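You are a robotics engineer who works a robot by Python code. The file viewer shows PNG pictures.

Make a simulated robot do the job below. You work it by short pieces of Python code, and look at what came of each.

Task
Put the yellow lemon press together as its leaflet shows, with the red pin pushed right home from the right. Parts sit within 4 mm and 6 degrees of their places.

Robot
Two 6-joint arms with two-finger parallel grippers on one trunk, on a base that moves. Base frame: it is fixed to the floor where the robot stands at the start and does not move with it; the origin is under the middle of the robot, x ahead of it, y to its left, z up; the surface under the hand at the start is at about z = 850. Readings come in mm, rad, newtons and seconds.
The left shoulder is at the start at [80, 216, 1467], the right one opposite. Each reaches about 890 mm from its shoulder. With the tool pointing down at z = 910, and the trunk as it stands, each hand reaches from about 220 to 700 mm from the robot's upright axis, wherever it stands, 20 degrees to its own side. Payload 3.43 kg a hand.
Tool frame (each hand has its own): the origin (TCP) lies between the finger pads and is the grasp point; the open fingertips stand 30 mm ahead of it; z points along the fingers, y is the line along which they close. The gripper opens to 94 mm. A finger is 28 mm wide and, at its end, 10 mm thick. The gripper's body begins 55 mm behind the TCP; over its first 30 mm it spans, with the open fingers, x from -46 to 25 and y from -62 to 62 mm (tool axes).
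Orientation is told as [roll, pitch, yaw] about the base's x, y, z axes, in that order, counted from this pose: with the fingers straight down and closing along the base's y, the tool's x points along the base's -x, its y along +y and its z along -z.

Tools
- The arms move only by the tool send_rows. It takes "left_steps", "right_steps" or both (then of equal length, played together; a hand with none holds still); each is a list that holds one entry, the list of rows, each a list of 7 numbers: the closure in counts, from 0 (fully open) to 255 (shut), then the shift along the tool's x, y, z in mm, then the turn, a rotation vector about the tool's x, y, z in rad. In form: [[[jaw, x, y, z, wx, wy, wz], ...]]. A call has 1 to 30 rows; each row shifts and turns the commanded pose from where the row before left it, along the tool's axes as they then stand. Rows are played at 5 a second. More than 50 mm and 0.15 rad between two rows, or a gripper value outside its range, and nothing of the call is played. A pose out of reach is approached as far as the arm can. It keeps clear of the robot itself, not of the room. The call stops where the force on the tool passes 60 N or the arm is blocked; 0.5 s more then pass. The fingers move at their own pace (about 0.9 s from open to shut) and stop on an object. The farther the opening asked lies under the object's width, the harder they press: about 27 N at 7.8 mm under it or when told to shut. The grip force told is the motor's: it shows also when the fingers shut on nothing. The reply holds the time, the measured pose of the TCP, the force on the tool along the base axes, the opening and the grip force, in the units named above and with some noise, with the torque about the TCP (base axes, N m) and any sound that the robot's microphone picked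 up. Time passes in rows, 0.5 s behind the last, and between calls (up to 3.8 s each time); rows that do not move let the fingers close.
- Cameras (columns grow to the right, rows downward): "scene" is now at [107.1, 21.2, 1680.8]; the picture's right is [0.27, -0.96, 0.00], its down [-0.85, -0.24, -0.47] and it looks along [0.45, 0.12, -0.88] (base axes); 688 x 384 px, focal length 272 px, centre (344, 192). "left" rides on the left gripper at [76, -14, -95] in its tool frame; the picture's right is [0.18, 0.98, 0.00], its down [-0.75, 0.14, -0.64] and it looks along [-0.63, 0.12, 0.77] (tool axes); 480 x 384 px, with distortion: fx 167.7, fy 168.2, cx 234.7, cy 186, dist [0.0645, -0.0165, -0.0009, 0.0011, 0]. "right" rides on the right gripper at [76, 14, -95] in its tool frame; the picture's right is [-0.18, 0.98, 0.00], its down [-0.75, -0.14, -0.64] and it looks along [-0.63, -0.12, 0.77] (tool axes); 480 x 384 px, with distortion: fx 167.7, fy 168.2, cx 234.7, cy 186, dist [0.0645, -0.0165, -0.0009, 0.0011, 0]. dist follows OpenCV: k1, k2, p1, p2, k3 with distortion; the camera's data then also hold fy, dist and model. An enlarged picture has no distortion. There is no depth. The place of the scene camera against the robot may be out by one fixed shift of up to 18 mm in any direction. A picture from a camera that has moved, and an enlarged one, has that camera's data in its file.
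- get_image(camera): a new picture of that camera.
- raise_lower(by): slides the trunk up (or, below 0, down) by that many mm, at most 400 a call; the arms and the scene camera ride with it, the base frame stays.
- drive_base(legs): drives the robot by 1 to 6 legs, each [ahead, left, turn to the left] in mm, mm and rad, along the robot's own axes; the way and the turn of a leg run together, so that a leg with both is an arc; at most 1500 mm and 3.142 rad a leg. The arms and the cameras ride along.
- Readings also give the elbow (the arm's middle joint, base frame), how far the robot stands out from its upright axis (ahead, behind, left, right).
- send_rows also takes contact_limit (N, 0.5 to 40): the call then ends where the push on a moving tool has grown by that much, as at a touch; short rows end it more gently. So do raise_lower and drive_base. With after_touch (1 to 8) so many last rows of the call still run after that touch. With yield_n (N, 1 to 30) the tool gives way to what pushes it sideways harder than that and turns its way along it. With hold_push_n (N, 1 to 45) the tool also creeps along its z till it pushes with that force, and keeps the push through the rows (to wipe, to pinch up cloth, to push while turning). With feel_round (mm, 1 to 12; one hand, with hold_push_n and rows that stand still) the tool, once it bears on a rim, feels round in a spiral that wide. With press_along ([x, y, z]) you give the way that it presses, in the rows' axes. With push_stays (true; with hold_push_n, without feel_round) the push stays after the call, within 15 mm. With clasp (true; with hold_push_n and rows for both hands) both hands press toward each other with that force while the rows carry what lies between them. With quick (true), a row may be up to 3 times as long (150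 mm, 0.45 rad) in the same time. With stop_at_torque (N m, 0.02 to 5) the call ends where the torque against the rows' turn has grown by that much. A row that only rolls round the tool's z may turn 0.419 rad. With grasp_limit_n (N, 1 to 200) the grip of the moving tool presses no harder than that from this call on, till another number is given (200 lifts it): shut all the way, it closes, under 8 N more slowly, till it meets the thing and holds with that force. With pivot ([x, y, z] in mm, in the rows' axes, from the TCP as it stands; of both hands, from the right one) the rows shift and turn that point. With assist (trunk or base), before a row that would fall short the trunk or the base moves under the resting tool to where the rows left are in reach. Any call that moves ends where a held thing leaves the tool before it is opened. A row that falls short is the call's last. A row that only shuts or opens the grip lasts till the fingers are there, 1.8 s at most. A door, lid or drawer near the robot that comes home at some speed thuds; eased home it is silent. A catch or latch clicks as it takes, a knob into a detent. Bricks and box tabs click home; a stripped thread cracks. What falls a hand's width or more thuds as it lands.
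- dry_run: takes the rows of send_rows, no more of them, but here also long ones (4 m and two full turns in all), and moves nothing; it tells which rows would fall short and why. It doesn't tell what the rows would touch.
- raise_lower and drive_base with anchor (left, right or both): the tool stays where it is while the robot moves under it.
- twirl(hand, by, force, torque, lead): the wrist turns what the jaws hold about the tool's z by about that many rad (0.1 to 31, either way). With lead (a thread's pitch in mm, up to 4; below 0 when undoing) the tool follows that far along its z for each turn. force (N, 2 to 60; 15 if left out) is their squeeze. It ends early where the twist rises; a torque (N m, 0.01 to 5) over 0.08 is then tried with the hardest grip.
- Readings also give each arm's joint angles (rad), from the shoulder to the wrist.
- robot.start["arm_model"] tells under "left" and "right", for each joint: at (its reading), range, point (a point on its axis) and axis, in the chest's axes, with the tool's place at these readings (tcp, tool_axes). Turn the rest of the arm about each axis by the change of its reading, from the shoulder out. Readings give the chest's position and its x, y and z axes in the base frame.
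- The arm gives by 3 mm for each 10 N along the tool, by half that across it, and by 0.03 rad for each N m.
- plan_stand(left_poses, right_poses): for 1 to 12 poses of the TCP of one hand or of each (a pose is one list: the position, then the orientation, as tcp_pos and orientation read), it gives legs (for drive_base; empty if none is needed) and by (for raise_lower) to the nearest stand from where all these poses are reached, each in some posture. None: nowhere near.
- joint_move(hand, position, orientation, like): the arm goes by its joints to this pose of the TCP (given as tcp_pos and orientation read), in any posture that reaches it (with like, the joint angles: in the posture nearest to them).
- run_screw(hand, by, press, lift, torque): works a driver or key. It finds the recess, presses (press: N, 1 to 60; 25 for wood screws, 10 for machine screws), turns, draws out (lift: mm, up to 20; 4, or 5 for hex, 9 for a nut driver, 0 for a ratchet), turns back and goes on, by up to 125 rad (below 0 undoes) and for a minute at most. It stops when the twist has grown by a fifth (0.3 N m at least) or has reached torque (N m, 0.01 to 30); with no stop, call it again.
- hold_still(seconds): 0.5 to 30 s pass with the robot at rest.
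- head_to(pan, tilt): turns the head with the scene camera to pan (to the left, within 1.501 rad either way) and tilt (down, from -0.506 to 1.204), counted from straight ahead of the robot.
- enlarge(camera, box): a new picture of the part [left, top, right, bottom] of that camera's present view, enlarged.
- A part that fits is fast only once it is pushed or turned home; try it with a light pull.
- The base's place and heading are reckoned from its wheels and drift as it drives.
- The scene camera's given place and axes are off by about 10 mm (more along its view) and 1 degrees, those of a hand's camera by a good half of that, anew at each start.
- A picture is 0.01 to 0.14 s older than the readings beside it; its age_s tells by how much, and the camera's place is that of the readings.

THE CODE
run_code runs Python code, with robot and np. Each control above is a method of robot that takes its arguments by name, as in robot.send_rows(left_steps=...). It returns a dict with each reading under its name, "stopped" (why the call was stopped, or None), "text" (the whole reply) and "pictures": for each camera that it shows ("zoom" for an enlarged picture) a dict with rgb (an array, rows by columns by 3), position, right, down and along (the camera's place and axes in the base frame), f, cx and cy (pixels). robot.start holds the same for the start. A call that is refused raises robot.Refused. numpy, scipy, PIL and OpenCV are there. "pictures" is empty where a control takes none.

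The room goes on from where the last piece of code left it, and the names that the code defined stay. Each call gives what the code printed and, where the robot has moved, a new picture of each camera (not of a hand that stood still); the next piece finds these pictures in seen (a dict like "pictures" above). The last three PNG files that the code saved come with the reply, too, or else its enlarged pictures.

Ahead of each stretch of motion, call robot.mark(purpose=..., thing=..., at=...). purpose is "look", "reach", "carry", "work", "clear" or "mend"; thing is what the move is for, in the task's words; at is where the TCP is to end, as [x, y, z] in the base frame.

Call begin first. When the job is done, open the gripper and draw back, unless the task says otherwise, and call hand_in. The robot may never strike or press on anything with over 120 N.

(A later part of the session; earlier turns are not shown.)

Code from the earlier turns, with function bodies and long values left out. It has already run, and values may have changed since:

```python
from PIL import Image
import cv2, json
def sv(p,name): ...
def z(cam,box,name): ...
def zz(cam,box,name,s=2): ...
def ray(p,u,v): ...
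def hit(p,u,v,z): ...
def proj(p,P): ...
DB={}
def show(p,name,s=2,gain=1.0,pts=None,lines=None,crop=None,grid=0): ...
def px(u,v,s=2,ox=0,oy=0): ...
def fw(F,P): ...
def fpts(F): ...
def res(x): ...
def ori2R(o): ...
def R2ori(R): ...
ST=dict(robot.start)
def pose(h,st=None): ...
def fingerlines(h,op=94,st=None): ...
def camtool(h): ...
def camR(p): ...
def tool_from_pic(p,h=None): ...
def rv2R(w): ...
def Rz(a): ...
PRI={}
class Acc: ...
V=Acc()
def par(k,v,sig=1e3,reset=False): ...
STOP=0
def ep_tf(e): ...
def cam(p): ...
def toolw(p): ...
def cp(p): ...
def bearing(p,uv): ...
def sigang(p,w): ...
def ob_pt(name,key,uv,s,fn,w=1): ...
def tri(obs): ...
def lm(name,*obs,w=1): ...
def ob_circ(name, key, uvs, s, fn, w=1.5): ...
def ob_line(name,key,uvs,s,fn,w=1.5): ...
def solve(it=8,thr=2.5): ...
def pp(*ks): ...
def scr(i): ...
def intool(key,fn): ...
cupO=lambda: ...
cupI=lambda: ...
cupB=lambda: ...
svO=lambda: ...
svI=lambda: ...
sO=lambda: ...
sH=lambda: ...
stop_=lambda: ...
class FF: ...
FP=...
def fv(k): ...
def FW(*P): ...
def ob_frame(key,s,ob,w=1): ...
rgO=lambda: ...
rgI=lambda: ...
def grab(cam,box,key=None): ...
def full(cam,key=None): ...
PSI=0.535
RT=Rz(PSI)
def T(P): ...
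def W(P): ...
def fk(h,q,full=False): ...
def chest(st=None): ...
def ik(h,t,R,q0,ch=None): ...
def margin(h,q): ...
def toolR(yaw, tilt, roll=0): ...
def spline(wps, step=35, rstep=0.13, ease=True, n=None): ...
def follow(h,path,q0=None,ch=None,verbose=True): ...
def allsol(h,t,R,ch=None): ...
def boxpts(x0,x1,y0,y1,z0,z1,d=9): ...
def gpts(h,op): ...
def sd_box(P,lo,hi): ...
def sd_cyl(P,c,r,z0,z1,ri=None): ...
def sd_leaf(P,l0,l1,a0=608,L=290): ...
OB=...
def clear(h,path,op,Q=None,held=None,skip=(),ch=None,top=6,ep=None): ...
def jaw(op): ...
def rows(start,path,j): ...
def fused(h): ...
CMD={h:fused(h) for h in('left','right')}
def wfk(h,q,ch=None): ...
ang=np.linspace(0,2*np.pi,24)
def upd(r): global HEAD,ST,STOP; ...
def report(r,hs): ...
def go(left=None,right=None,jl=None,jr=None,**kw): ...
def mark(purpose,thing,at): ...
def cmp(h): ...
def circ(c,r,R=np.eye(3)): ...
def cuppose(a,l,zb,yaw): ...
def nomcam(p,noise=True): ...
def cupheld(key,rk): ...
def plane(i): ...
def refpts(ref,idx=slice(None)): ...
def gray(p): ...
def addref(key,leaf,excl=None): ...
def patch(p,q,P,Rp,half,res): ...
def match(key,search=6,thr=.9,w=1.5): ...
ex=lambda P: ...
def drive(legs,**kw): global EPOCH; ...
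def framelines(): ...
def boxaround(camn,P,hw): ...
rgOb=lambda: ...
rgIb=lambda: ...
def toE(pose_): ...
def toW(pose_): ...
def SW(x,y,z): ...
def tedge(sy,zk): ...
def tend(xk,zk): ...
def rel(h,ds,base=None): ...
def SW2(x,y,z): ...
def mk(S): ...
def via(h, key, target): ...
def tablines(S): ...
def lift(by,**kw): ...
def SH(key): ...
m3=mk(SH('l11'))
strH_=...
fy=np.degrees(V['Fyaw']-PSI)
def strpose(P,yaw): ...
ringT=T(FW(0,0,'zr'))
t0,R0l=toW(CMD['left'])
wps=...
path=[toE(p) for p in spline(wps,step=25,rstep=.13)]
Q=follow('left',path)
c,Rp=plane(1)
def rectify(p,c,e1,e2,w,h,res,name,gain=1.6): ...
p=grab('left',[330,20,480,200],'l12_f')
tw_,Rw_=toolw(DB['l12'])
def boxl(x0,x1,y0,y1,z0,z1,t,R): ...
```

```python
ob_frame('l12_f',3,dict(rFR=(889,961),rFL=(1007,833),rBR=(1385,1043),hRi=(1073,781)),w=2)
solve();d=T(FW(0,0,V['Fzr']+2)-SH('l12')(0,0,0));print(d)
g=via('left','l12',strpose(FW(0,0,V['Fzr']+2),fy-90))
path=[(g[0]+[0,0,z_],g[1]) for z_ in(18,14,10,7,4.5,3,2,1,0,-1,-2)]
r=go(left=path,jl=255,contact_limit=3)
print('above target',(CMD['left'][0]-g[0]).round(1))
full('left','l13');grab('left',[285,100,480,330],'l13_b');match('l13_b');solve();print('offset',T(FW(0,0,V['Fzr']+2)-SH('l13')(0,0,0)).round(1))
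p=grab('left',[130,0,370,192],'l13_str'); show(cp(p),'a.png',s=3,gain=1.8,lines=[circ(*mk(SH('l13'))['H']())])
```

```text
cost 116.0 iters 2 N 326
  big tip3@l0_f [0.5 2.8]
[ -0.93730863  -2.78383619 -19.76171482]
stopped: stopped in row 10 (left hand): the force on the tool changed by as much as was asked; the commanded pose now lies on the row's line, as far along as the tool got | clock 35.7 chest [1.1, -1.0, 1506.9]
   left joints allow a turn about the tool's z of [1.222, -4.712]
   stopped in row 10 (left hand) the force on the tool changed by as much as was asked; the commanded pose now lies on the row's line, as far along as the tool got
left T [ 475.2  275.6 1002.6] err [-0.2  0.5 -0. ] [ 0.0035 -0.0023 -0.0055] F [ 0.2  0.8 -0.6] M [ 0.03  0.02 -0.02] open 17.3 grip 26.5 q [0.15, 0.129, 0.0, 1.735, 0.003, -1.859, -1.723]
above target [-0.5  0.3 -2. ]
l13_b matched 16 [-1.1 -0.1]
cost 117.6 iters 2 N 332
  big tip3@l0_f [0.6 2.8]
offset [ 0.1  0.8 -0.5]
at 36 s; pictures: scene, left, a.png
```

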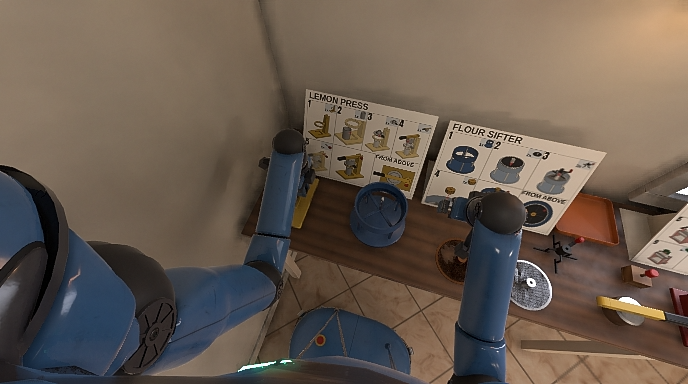

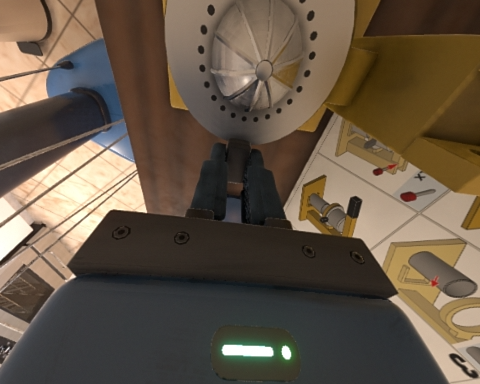

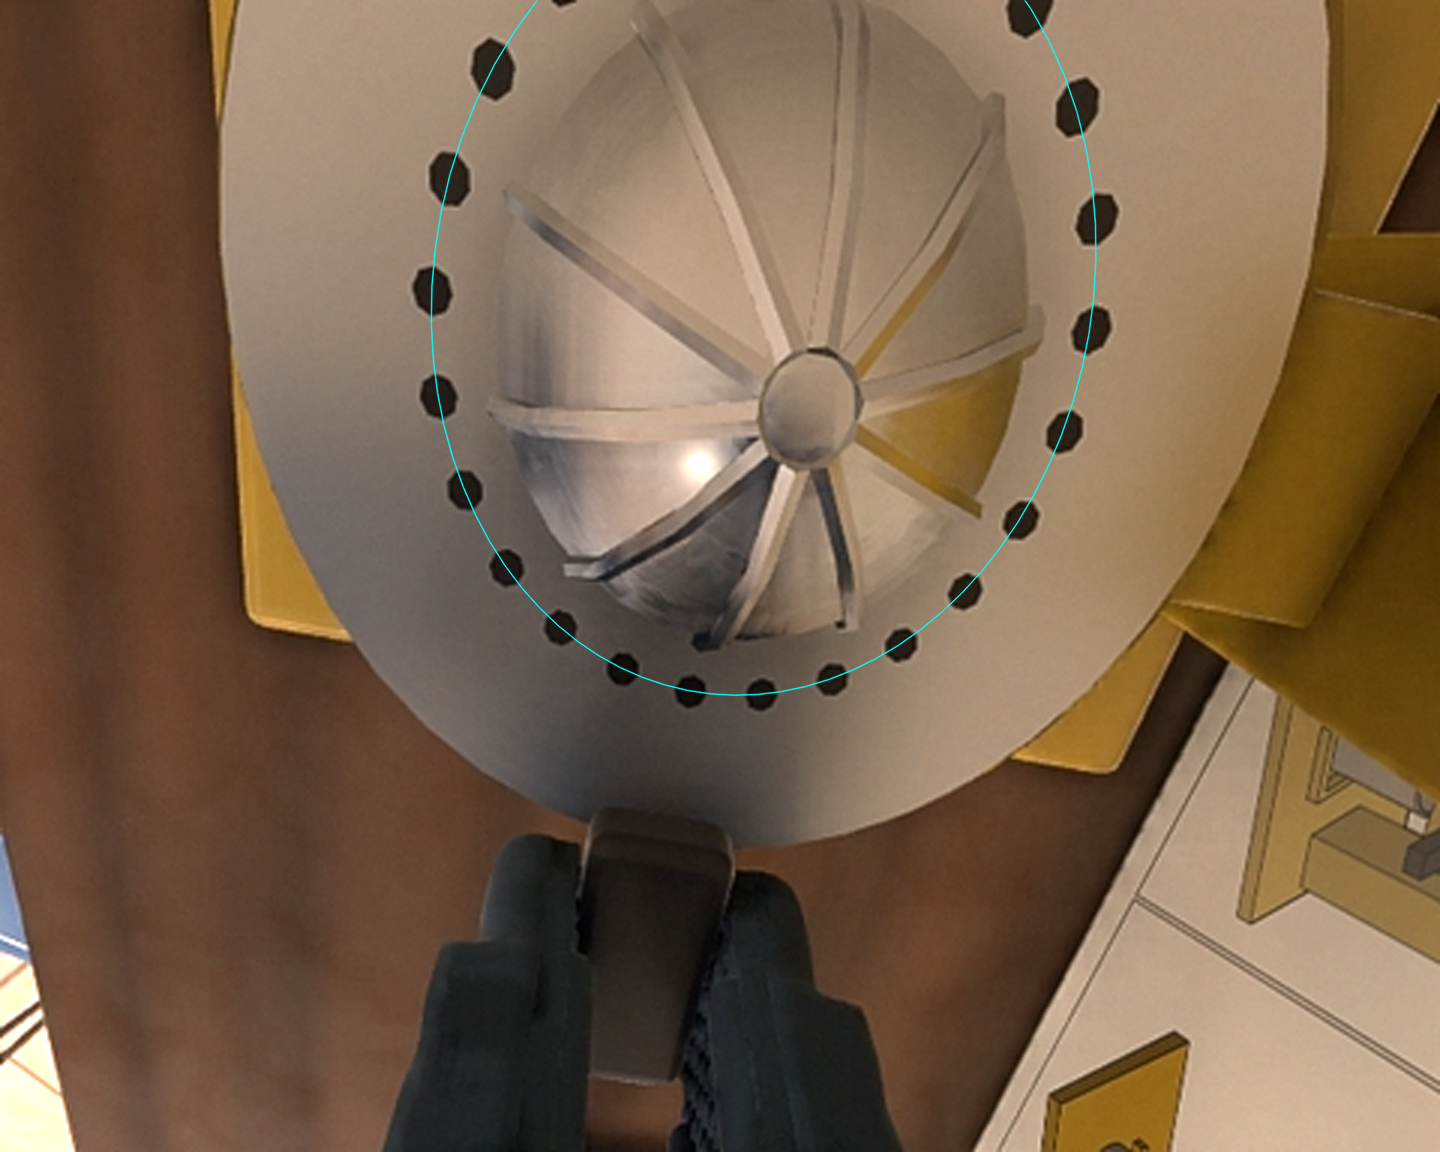

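```python
q=cp('s0_lev')
H=np.array([T(hit(q,*px(*uv),926)) for uv in[(400,536),(444,603),(832,416),(877,481)]]);print(H.round(1))
print('pin top',T(hit(q,*px(625,115),924)).round(1), 'red',T(hit(q,*px(1127,546),864)).round(1),T(hit(q,*px(885,220),864)).round(1))
ringT=T(FW(0,0,'zr'))
OB['strainer']=lambda P:np.minimum(np.minimum(sd_cyl(P,ringT,50,970,976),sd_box(P-ringT,[-9,-82,0],[9,-46,12])),np.minimum(sd_cyl(P,ringT,26,970,996),sd_cyl(P,ringT,18,970,1013)))
def chs(a,l,hd,z=1507): return (W([a,l,z]),RT@Rz(np.radians(hd)))
B=chs(0,-820,0);C=chs(0,35,15)
for nm,h,ch,t,R,q0 in(('hover','left',B,[410,-700,1050],toolR(55,25),[0,0,0,1.7,.3,-1.7,1]),('pre','left',B,[405,-705,985],toolR(90,25),[0,0,0,1.7,.3,-1.7,1.8]),('pick','left',B,[405,-705,935],toolR(90,25),[0,0,0,1.7,.3,-1.7,1.8]),
  ('over','left',C,[479,341,1110],toolR(0,25),[0,0,0,1.7,0,-1.7,0]),('place','left',C,[479,341,1060],toolR(0,25),[0,0,0,1.7,0,-1.7,0]),
  ('pin','right',B,[532,-760,935],toolR(0,25),[0,0,0,1.7,0,-1.7,0]),('ins0','right',C,[564,225,1048],toolR(-90,-65),[-.3,.3,0,1.2,-1,-1.2,1.5]),('ins1','right',C,[564,292,1048],toolR(-90,-65),[-.3,.3,0,1.2,-1,-1.2,1.5])):
    print(nm,[(q.round(2),margin(h,q).min().round(2)) for q in allsol(h,W(t),R,ch)])
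```

```text
[[ 428.1 -628.6  926. ]
 [ 406.9 -629.4  926. ]
 [ 433.8 -760.6  926. ]
 [ 412.6 -760.5  926. ]]
pin top [ 539.7 -763.   924. ] red [ 399.9 -876.5  864. ] [ 518.1 -875.1  864. ]
hover [(array([-0.54, -0.05,  0.  ,  2.03, -0.46, -1.91,  1.32]), np.float64(0.1)), (array([-0.54, -0.05,  0.  ,  2.03,  2.68,  1.91, -1.82]), np.float64(0.1))]
pre [(array([-0.52,  0.05,  0.  ,  1.71, -0.41, -1.96,  1.98]), np.float64(0.05)), (array([-0.52,  0.05,  0.  ,  1.71,  2.74,  1.96, -1.17]), np.float64(0.05))]
pick [(array([-0.52,  0.05,  0.  ,  1.55, -0.39, -1.81,  2.04]), np.float64(0.19)), (array([-0.52,  0.05,  0.  ,  1.55,  2.75,  1.81, -1.1 ]), np.float64(0.11))]
over [(array([-0.06,  0.15,  0.  ,  1.99,  0.09, -1.71, -0.17]), np.float64(0.29)), (array([-0.06,  0.15,  0.  ,  1.99, -3.05,  1.71,  2.97]), np.float64(-0.19))]
place [(array([-0.06,  0.1 ,  0.  ,  1.89,  0.09, -1.56, -0.19]), np.float64(0.45)), (array([-0.06,  0.1 ,  0.  ,  1.89, -3.06,  1.56,  2.95]), np.float64(-0.19))]
pin [(array([-0.65,  0.3 ,  0.  ,  1.23, -0.28, -1.18,  0.71]), np.float64(0.82)), (array([-0.65,  0.3 ,  0.  ,  1.23,  2.86,  1.18, -2.43]), np.float64(-0.0))]
ins0 [(array([-0.16,  0.34,  0.  ,  1.21,  1.11, -1.19,  1.74]), np.float64(0.82)), (array([-0.16,  0.34,  0.  ,  1.21, -2.04,  1.18, -1.4 ]), np.float64(0.82))]
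ins1 [(array([-0.28,  0.44,  0.  ,  1.05,  1.11, -1.05,  1.74]), np.float64(0.96)), (array([-0.28,  0.44,  0.  ,  1.05, -2.03,  1.05, -1.4 ]), np.float64(0.83))]
at 36 s; pictures: none, as the robot has not moved
```

```python
t0,R0l=toW(CMD['left'])
wps=[(t0,R0l),(t0+W([0,-14,24]),toolR(-88,0)),(W([455,200,1052]),toolR(-25,10)),(W([412,120,1050]),toolR(55,25))]
path=[CMD['left']]+[toE(p) for p in spline(wps,step=20,rstep=.14)];Q=follow('left',path);clear('left',path,46,Q)
t=robot.dry_run(left_steps=[rows(CMD['left'],path,130)])['text'];print(t)
if 'every row' in t:
    mark('clear','strainer cone',path[-1][0])
    r=go(left=path,jl=jaw(46))
    p=grab('scene',[235,140,375,225],'s14_a'); show(cp(p),'b.png',s=2,gain=1.8,lines=[circ(FW(0,0,V['Fzr']+2.5),50),np.array([FW(x,y,V['Fzr']+11) for x,y in((9,-46),(9,-82),(-9,-82),(-9,-46))])],pts=[FW(0,0,V['Fzr']+2.5+V['strtop']-V['str'][2])])
    print(ST['stands out'])
```

```text
n 22 err 0.0 margins [1.34 1.05 0.45 2.4  0.03 1.27] maxdq [0.06 0.02 0.   0.04 0.07 0.05 0.18] end [-0.53 -0.05  0.    2.03 -0.46 -1.91  1.32] min|j5| 1.76
[(('fing', 'ring'), 6.6, 0), (('fing', 'strainer'), 8.6, 0), (('body', 'col'), 23.4, 0), (('fing', 'sifter'), 40.6, 21), (('fing', 'col'), 41.4, 0), (('fing', 'cup'), 50.1, 0)]
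every row is in reach
stopped: None | clock 41.0 chest [1.1, -1.3, 1506.9]
   left joints allow a turn about the tool's z of [4.189, -1.571]
left T [ 410.   122.6 1051.4] err [1.  0.1 1.4] [-0.006   0.0015  0.0077] F [ 0.9 -0.1  0.4] M [0.03 0.01 0.  ] open 46.4 grip 0.1 q [-0.529, -0.047, 0.0, 2.035, -0.459, -1.916, 1.323]
[497.0, 392.0, 366.0, 367.0]
at 41 s; pictures: scene, left, b.png
```

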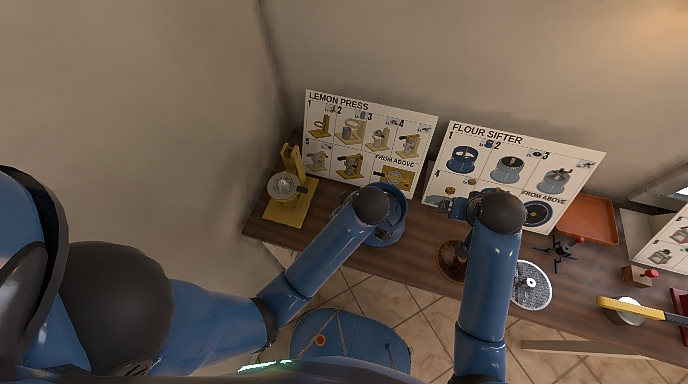

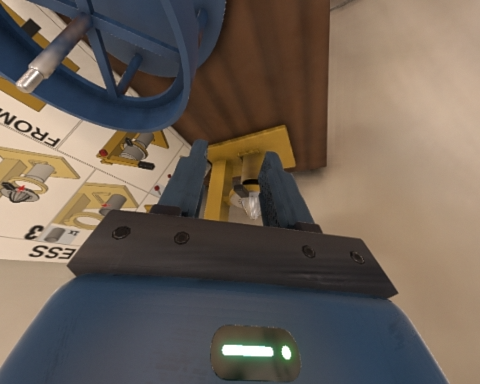

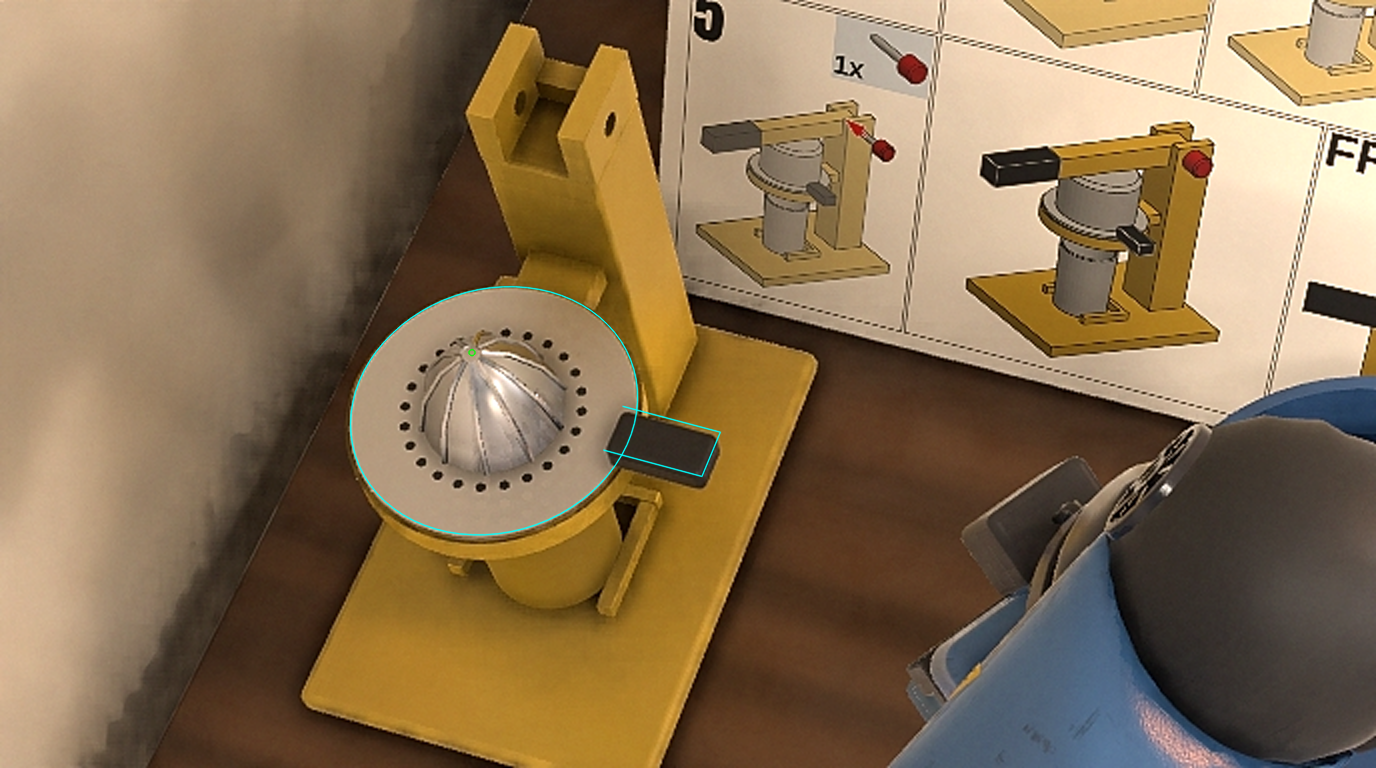

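```python
def seg(a,b,n=30): return np.linspace(W(a),W(b),n)
fp=[seg([-340,0,0],[-340,-1150,0]),seg([-340,-1150,0],[280,-1150,0]),seg([280,-1150,0],[280,0,0])]
show(cp('s0'),'a.png',s=2,lines=fp);show(cp('l12'),'b.png',s=2,lines=fp)
sw=[(CMD['left'][0]+W([0,-x,0]),CMD['left'][1]) for x in np.linspace(0,820,42)];clear('left',sw,46)
sw=[(CMD['right'][0]+W([0,-x,0]),CMD['right'][1]) for x in np.linspace(0,820,42)];clear('right',sw,94)
```

```text
[(('fing', 'sifter'), 39.9, 1), (('fing', 'post'), 41.3, 5), (('body', 'post'), 85.5, 1), (('cam', 'red'), 97.3, 41), (('body', 'sifter'), 112.3, 0), (('cam', 'sifter'), 123.1, 0)]
[(('fing', 'red'), 70.3, 32), (('fing', 'sifter'), 112.1, 0), (('body', 'red'), 142.8, 32), (('cam', 'red'), 145.7, 35), (('fing', 'post'), 147.1, 0), (('body', 'sifter'), 180.7, 0)]
at 41 s; pictures: a.png, b.png
```

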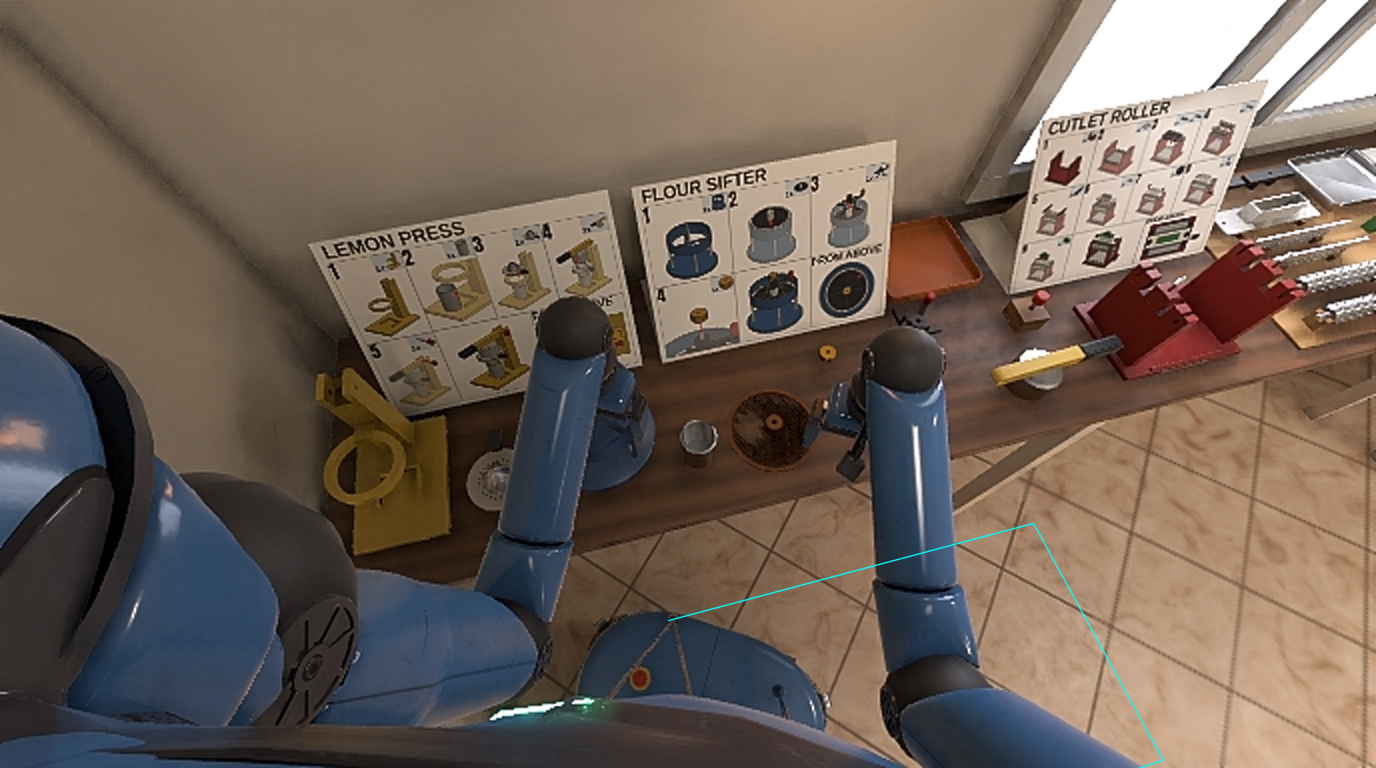

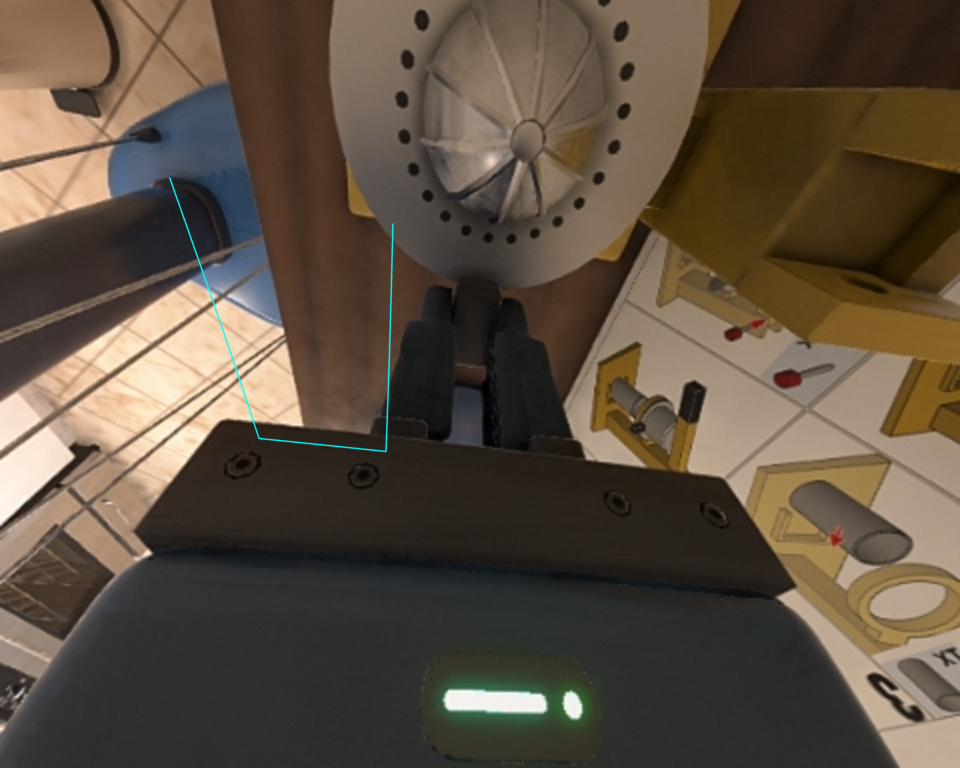

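```python
grab('left',[0,80,200,260],'l14_a');match('l14_a');full('left','l14')
mark('reach','lever of the lemon press',W([420,-705,935]))
r=drive([[0,-820,0]])
grab('scene',[360,90,560,205],'s15_a');grab('scene',[150,60,330,170],'s15_b');full('left','l15');full('right','r15')
for k in('s15_a','s15_b'): match(k,search=30)
solve();pp('ep2')
grab('right',[80,80,290,240],'r15_a');grab('right',[270,60,480,250],'r15_b')
for k in('s15_a','s15_b','r15_a','r15_b'): match(k)
solve();pp('ep2','pl3')
```

```text
l14_a matched 44 [ 1.4 -0.1]
stopped: None | clock 46.0 chest [422.9, -698.7, 1508.1]
left T [ 417.3 -693.1 1053.3] err [0. 0. 0.] [0. 0. 0.] F [ 0.2 -0.2  1.4] M [-0.01 -0.    0.01] open 46.4 grip 0.1 q [-0.529, -0.049, 0.0, 2.039, -0.459, -1.916, 1.319]
right T [ 478.1 -983.1 1103.1] err [0. 0. 0.] [0. 0. 0.] F [ 0.6 -0.9  0.7] M [ 0.01 -0.02  0.  ] open 93.7 grip 0.0 q [-0.152, -0.035, 0.0, 2.196, -0.063, -1.73, 0.124]
base [   9.7 -814.5    0. ] 0.0020000000000000018 [497.0, 392.0, 361.0, 364.0]
s15_a matched 60 [4.  2.5]
s15_b matched 91 [-1.4  7.7]
cost 116.5 iters 4 N 356
  big tip3@l0_f [0.6 3. ]
ep2 [  4.57   -10.2605   0.0066  -0.0534  -0.0002   0.    ] +- [1.046 1.198 0.001 0.29  0.    0.   ]
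s15_a matched 64 [0. 0.]
s15_b matched 98 [0. 0.]
r15_a matched 33 [0.  0.1]
r15_b matched 17 [-0.   0.1]
cost 121.6 iters 2 N 362
  big tip3@l0_f [0.6 2.8]
ep2 [  4.6369 -10.2939   0.0067  -0.0576  -0.0002   0.    ] +- [0.976 1.158 0.001 0.282 0.    0.   ]
pl3 [594.8743   0.0047   0.5234] +- [1.213 0.002 0.002]
at 46 s; pictures: scene, right, left, 200_zoom.png, 203_zoom.png, 204_zoom.png
```

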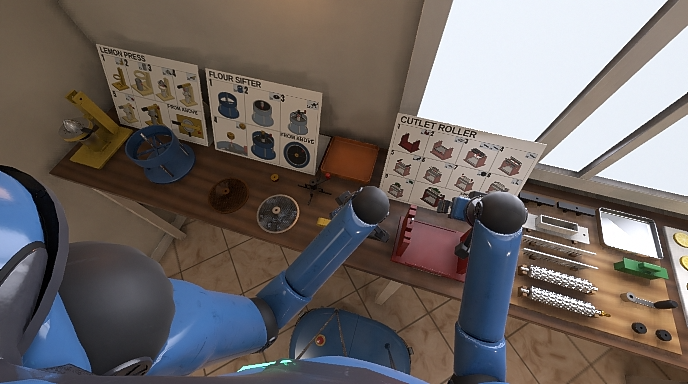

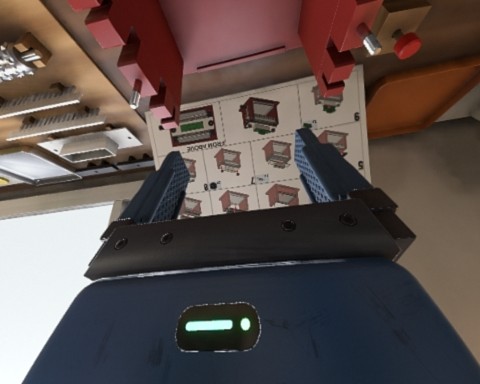

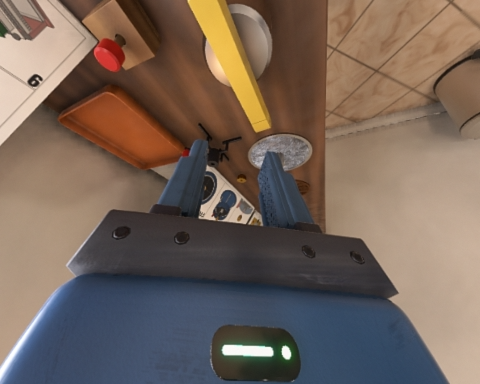

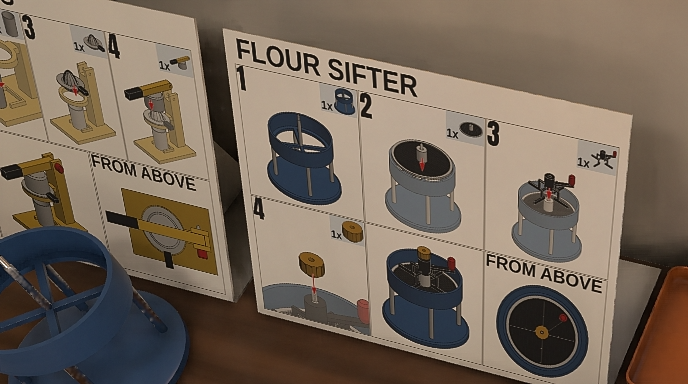

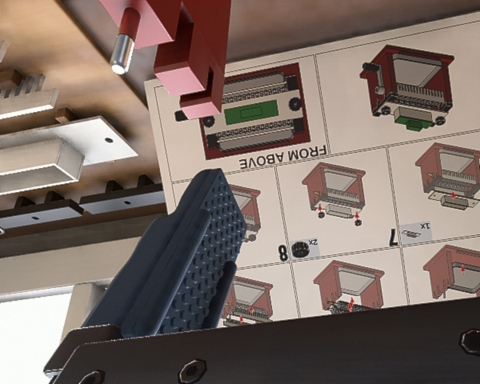

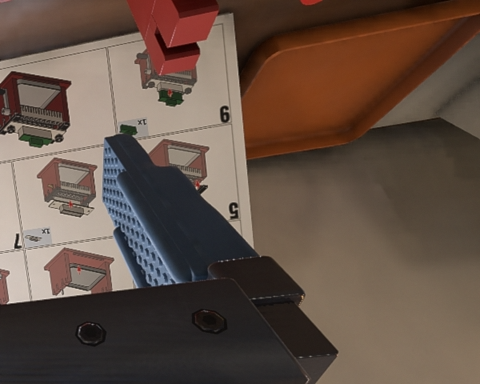

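```python
p=grab('left',[150,0,340,190],'l15_lev'); show(cp(p),'a.png',s=3,gain=1.1,pts=[V[k] for k in('hub2','hub3','nut')])
p=grab('left',[65,0,175,88],'l15_pin'); show(cp(p),'b.png',s=3,gain=1.2,pts=[V[k] for k in('bFL','bBL','bFR')])
p=grab('right',[335,0,445,88],'r15_pin'); show(cp(p),'c.png',s=3,gain=1.3,pts=[V[k] for k in('bFL','bBL','bFR')])
grab('left',[0,0,100,140],'l15_a');match('l15_a')
```

```text
l15_a matched 0
at 46 s; pictures: a.png, b.png, c.png
```

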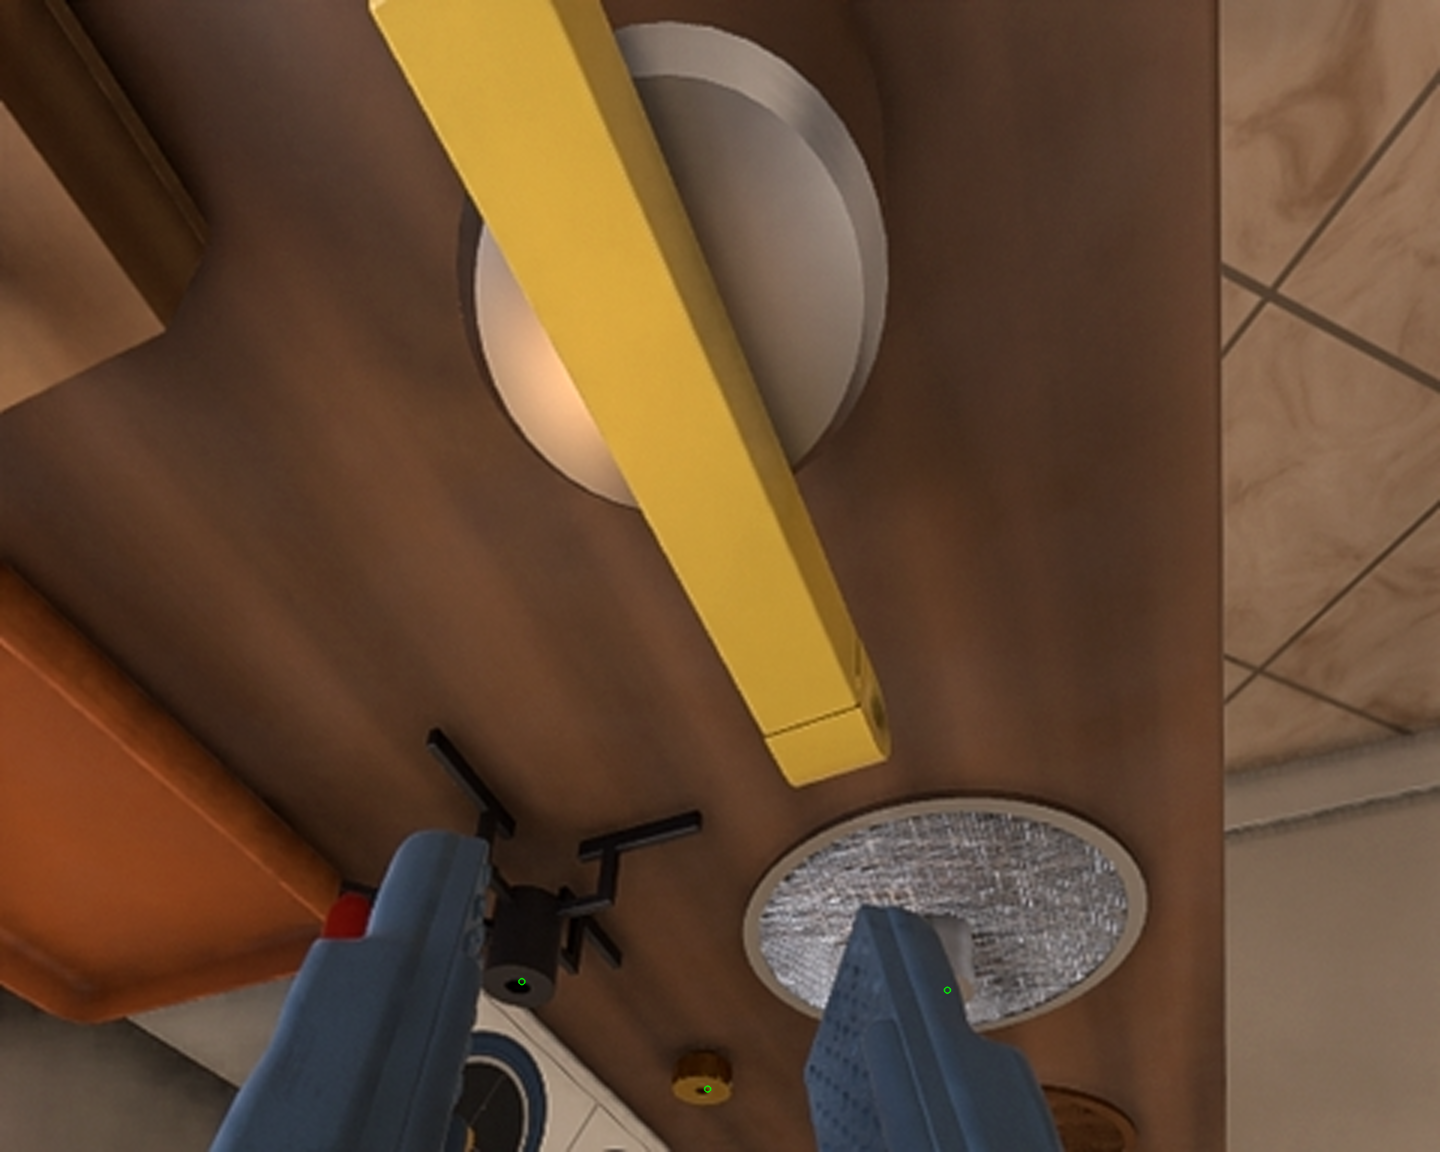

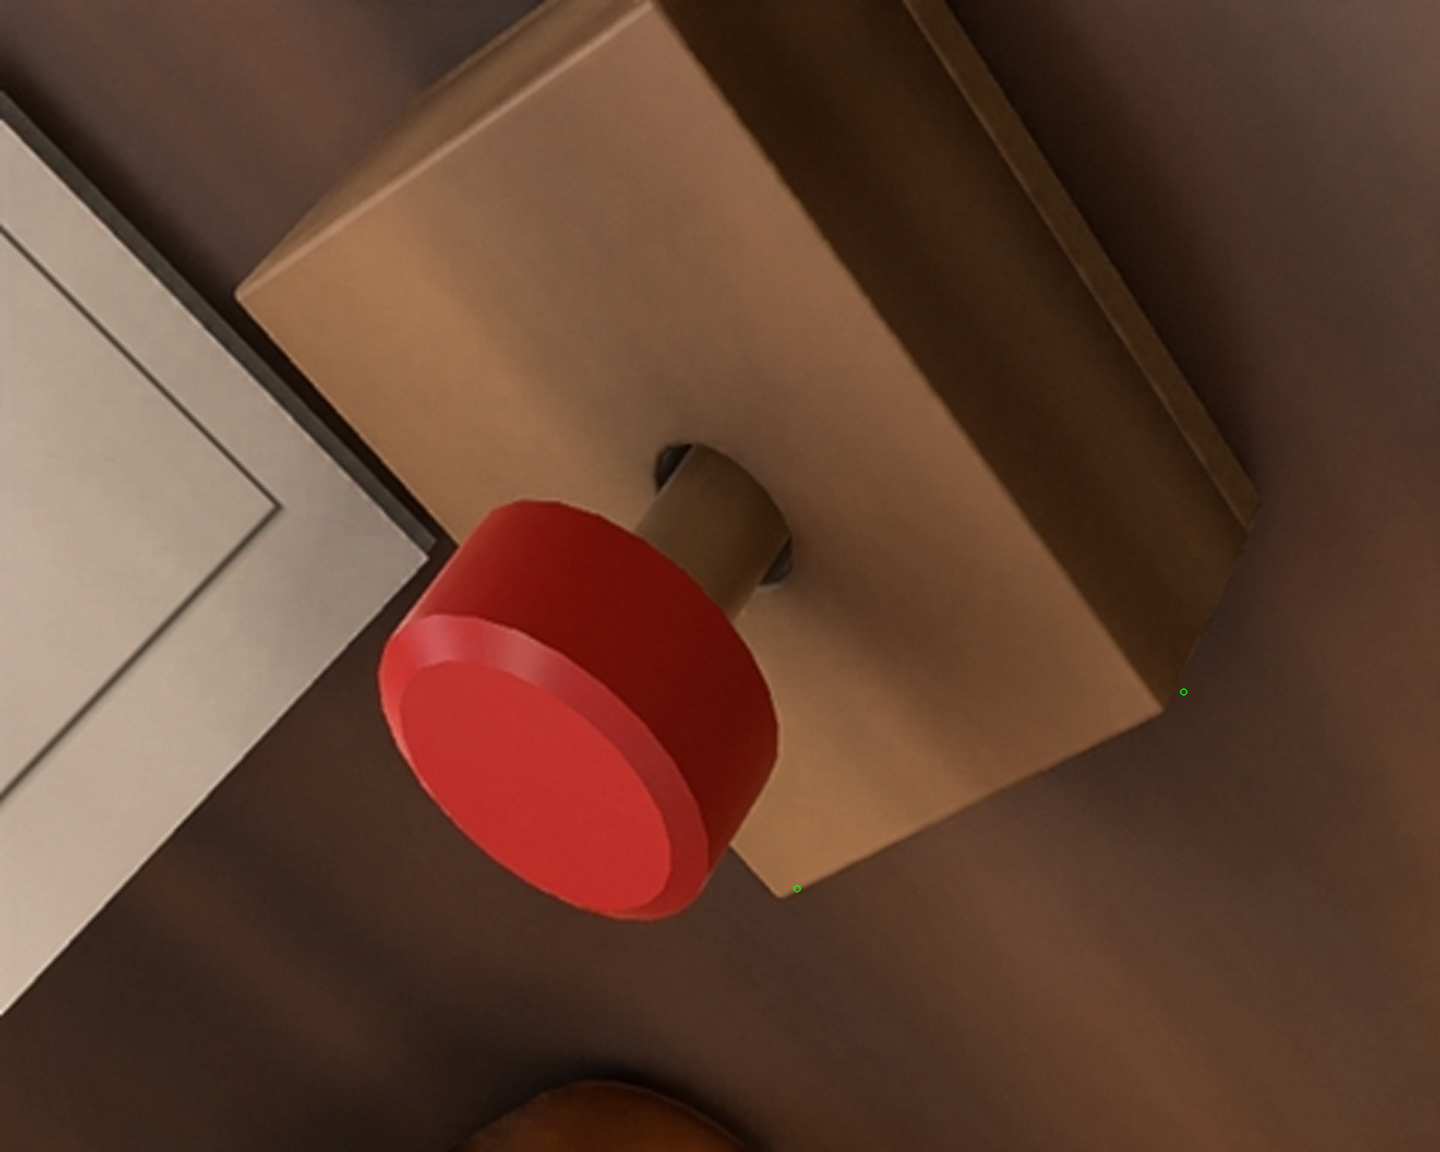

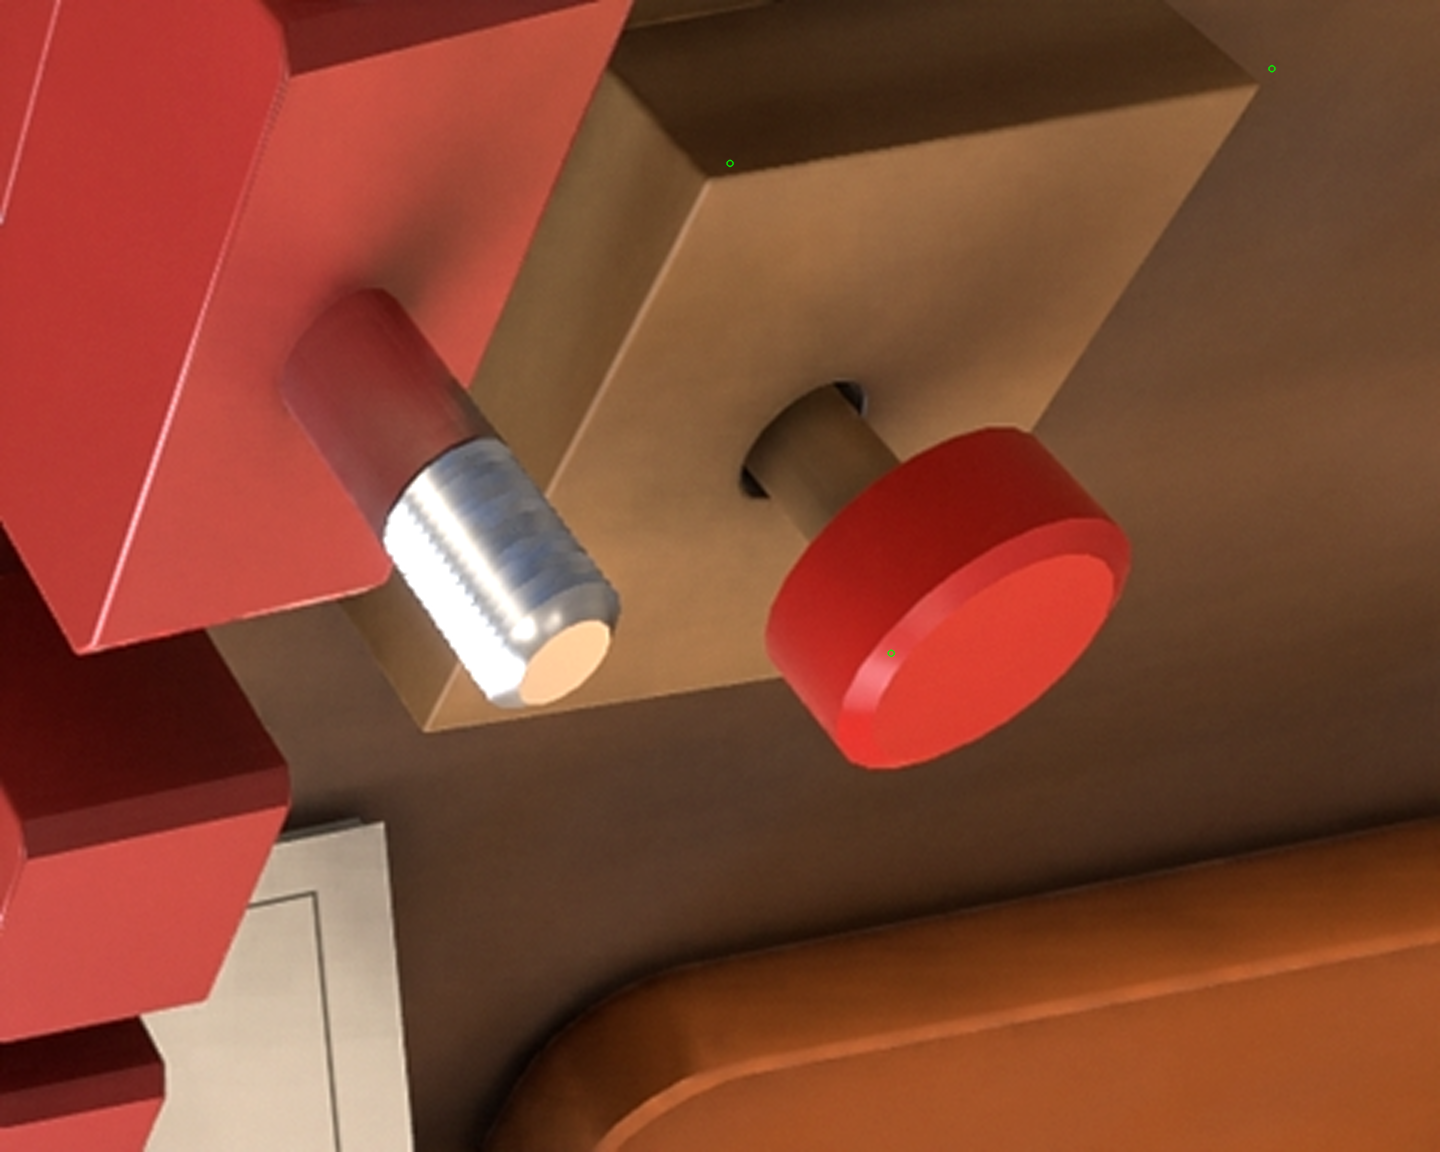

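```python
lm('bFL',('l15_pin',(1164,711),3),('r15_pin',(1259,87),3));lm('bBL',('l15_pin',(779,898),3));lm('bFR',('r15_pin',(708,179),3));lm('bBR',('l15_pin',(234,294),3),('r15_pin',(425,732),3))
lm('c_a',('l15_pin',(281,507),3),('r15_pin',(317,892),3),('s0_lev',(448,82),2));lm('hub3',('l15_lev',(517,984),3));lm('nut',('l15_lev',(702,1090),3))
par('lev',W([420,-701,0])[:2]);par('lyaw',PSI+np.pi/2+.04);par('Lt',74);par('Lc',51);par('Ls',72)
def LW(x,y,z): return np.array([*V['lev'],V['z0']])+Rz(V['lyaw'])@np.array([x,y,z])
for key,s,L in(('l15_lev',3,dict(sR=(765,736),sL=(861,706),yR=(369,8))),('s0_lev',2,dict(sR=(400,536),sL=(444,603),yR=(832,416),yL=(877,481)))):
    for n,uv in L.items(): ob_pt('lev'+n,key,uv,s,lambda n=n:LW(V['Ls'] if n[0]=='s' else -60,11 if n[1]=='L' else -11,V['Lt']),w=1.5)
capT=lambda:(LW(0,0,V['Lc']),34)
ob_circ('capT','l15_lev',[(476,290),(865,280),(660,74),(812,430)],3,capT);ob_circ('capT','s0_lev',[(482,505),(640,656),(575,442)],2,capT);ob_circ('capB','s0_lev',[(560,749),(430,700)],2,lambda:(LW(0,0,0),38),w=3)
par('pin',W([540,-763,924]));par('pint',[0,0],.06);par('pinL',18.3,.3)
def PR(): return rv2R([*V['pint'],0])
pT=lambda:(V['pin'],9,PR());pC=lambda:(V['pin']-2*PR()[:,2],11,PR());pB=lambda:(V['pin']-V['pinL']*PR()[:,2],11,PR())
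ob_circ('pT','l15_pin',[(400,710),(450,660),(671,860),(622,907)],3,pT);ob_circ('pC','l15_pin',[(378,680),(445,614),(708,850),(640,921)],3,pC);ob_circ('pB','l15_pin',[(530,499),(779,735),(690,578)],3,pB)
ob_circ('pT','r15_pin',[(877,735),(1085,554),(1114,585),(1010,727)],3,pT);ob_circ('pC','r15_pin',[(837,730),(880,769),(1131,560),(1085,517)],3,pC);ob_circ('pB','r15_pin',[(1000,426),(765,630),(860,490)],3,pB)
ob_circ('pT','s0_lev',[(593,110),(617,88),(657,120),(634,139)],2,pT)
solve();pp('Lt','Lc','Ls','lyaw','pint','pinL','z0');print(T(LW(0,0,0)),np.degrees(V['lyaw']-PSI),T(V['pin']),T(PR()[:,2]),T(np.mean([V[k] for k in('bFL','bBL','bFR','bBR')],0)))
o,d=ray(cp('r15_pin'),*px(565,661,3));o,d=T(o),T(d);print('bolt',o+d*(-887-o[1])/d[1])
levT=T(LW(0,0,0));pinT=T(V['pin']);ly=np.degrees(V['lyaw']-PSI)
def sd_lever(P,c,yaw):
    Q=(P-c)@Rz(np.radians(yaw));return np.minimum(sd_cyl(Q,(0,0),38,0,V['Lc']),sd_box(Q,[-135,-11,V['Lt']-22],[96,11,V['Lt']]))
OB['lever']=lambda P:sd_lever(P,levT,ly)
OB['pin']=lambda P:sd_cyl(P,pinT,11,pinT[2]-18.3,pinT[2]);OB['block']=lambda P:sd_box(P-[*pinT[:2],0],[-27,-27,850],[27,27,887])
OB['agit']=lambda P:np.minimum(sd_cyl(P,T(V['hub3']),62,850,880),sd_box(P,[540,-590,850],[615,-530,935]))
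OB['red']=lambda P:sd_box(P,[385,-1100,850],[534,-872,1030])
Rl=toolR(ly,25);tl=LW(-8,0,V['Lc']+36.5)
g=via('left','l15',(tl,Rl));gp=(g[0]+[0,0,32],g[1])
path=spline([CMD['left'],gp],step=20,rstep=.11);Q=follow('left',path+[g]);clear('left',path+[g],46,Q)
print(robot.dry_run(left_steps=[rows(CMD['left'],path+[g],130)])['text'])
```

```text
cost 131.8 iters 6 N 386
  big tip3@l0_f [0.7 3. ]
Lt [70.5] +- [1.5]
Lc [45.2] +- [1.6]
Ls [73.] +- [0.6]
lyaw [2.2] +- [0.004]
pint [ 0.0109 -0.0114] +- [0.032 0.03 ]
pinL [18.3] +- [0.3]
z0 [851.4] +- [1.4]
[ 422.65677708 -705.30583332  851.38442727] 92.59708648392753 [ 540.36824689 -763.27447782  925.09704321] [-0.0153899  -0.00354754  0.99987528] [ 540.18413462 -763.34634691  884.99783837]
bolt [ 456.44653599 -887.         1035.22012419]
n 9 err 0.0 margins [1.34 1.11 0.56 2.4  0.09 0.94] maxdq [0.01 0.02 0.   0.11 0.02 0.09 0.11] end [-0.51  0.1   0.    1.48 -0.38 -1.8   2.07] min|j5| 1.8
[(('fing', 'lever'), 3.9, 8), (('cam', 'red'), 12.6, 8), (('cam', 'lever'), 48.6, 8), (('fing', 'table'), 50.5, 8), (('body', 'lever'), 51.0, 8), (('wrist', 'red'), 56.1, 8)]
every row is in reach
at 46 s; pictures: scene
```

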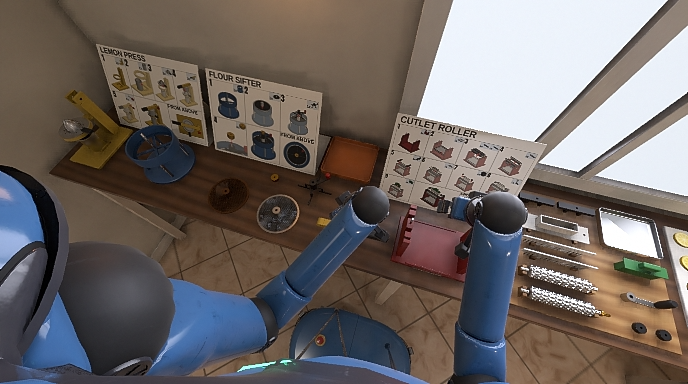

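```python
OB['red']=lambda P:sd_box(P,[385,-1100,850],[534,-872,1040])
tl=LW(-2,0,V['Lc']+36.5)
g=via('left','l15',(tl,Rl));gp=(g[0]+[0,0,30],g[1])
path=spline([CMD['left'],gp,g],step=18,rstep=.11);Q=follow('left',path);clear('left',path,46,Q)
mark('reach','lever of the lemon press',g[0])
r=go(left=path,jl=jaw(46))
full('left','l16')
def levlines(L):
    t=V['Lt'];return [np.array([L(-60,11,t),L(85,11,t),L(85,-11,t),L(-60,-11,t),L(-60,11,t)]),np.array([L(V['Ls'],11,t),L(V['Ls'],-11,t)]),np.array([L(34*np.cos(a),34*np.sin(a),V['Lc']) for a in np.linspace(0,6.284,60)])]
p=grab('left',[100,20,370,236],'l16_lev'); show(cp(p),'a.png',s=3,gain=1.1,lines=levlines(LW))
p=grab('scene',[290,175,420,250],'s16_lev'); show(cp(p),'b.png',s=2,gain=1.3,lines=levlines(LW))
```

```text
n 10 err 0.0 margins [1.34 1.12 0.56 2.4  0.07 0.95] maxdq [0.01 0.02 0.   0.07 0.02 0.04 0.11] end [-0.49  0.1   0.    1.49 -0.38 -1.8   2.05] min|j5| 1.8
[(('fing', 'lever'), 3.9, 9), (('cam', 'red'), 18.6, 6), (('cam', 'lever'), 48.4, 9), (('fing', 'table'), 50.5, 9), (('body', 'lever'), 51.0, 9), (('wrist', 'red'), 57.4, 9)]
stopped: None | clock 48.3 chest [421.7, -695.8, 1506.6]
   left joints allow a turn about the tool's z of [5.061, -0.873]
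left T [ 426.3 -696.   932.5] err [-0.9  1.6 -1.2] [-0.0022  0.004   0.0007] F [-0.7  0.5  3.6] M [0.06 0.09 0.  ] open 46.4 grip 0.1 q [-0.494, 0.094, 0.0, 1.496, -0.382, -1.806, 2.051]
at 48 s; pictures: scene, left, a.png, b.png
```

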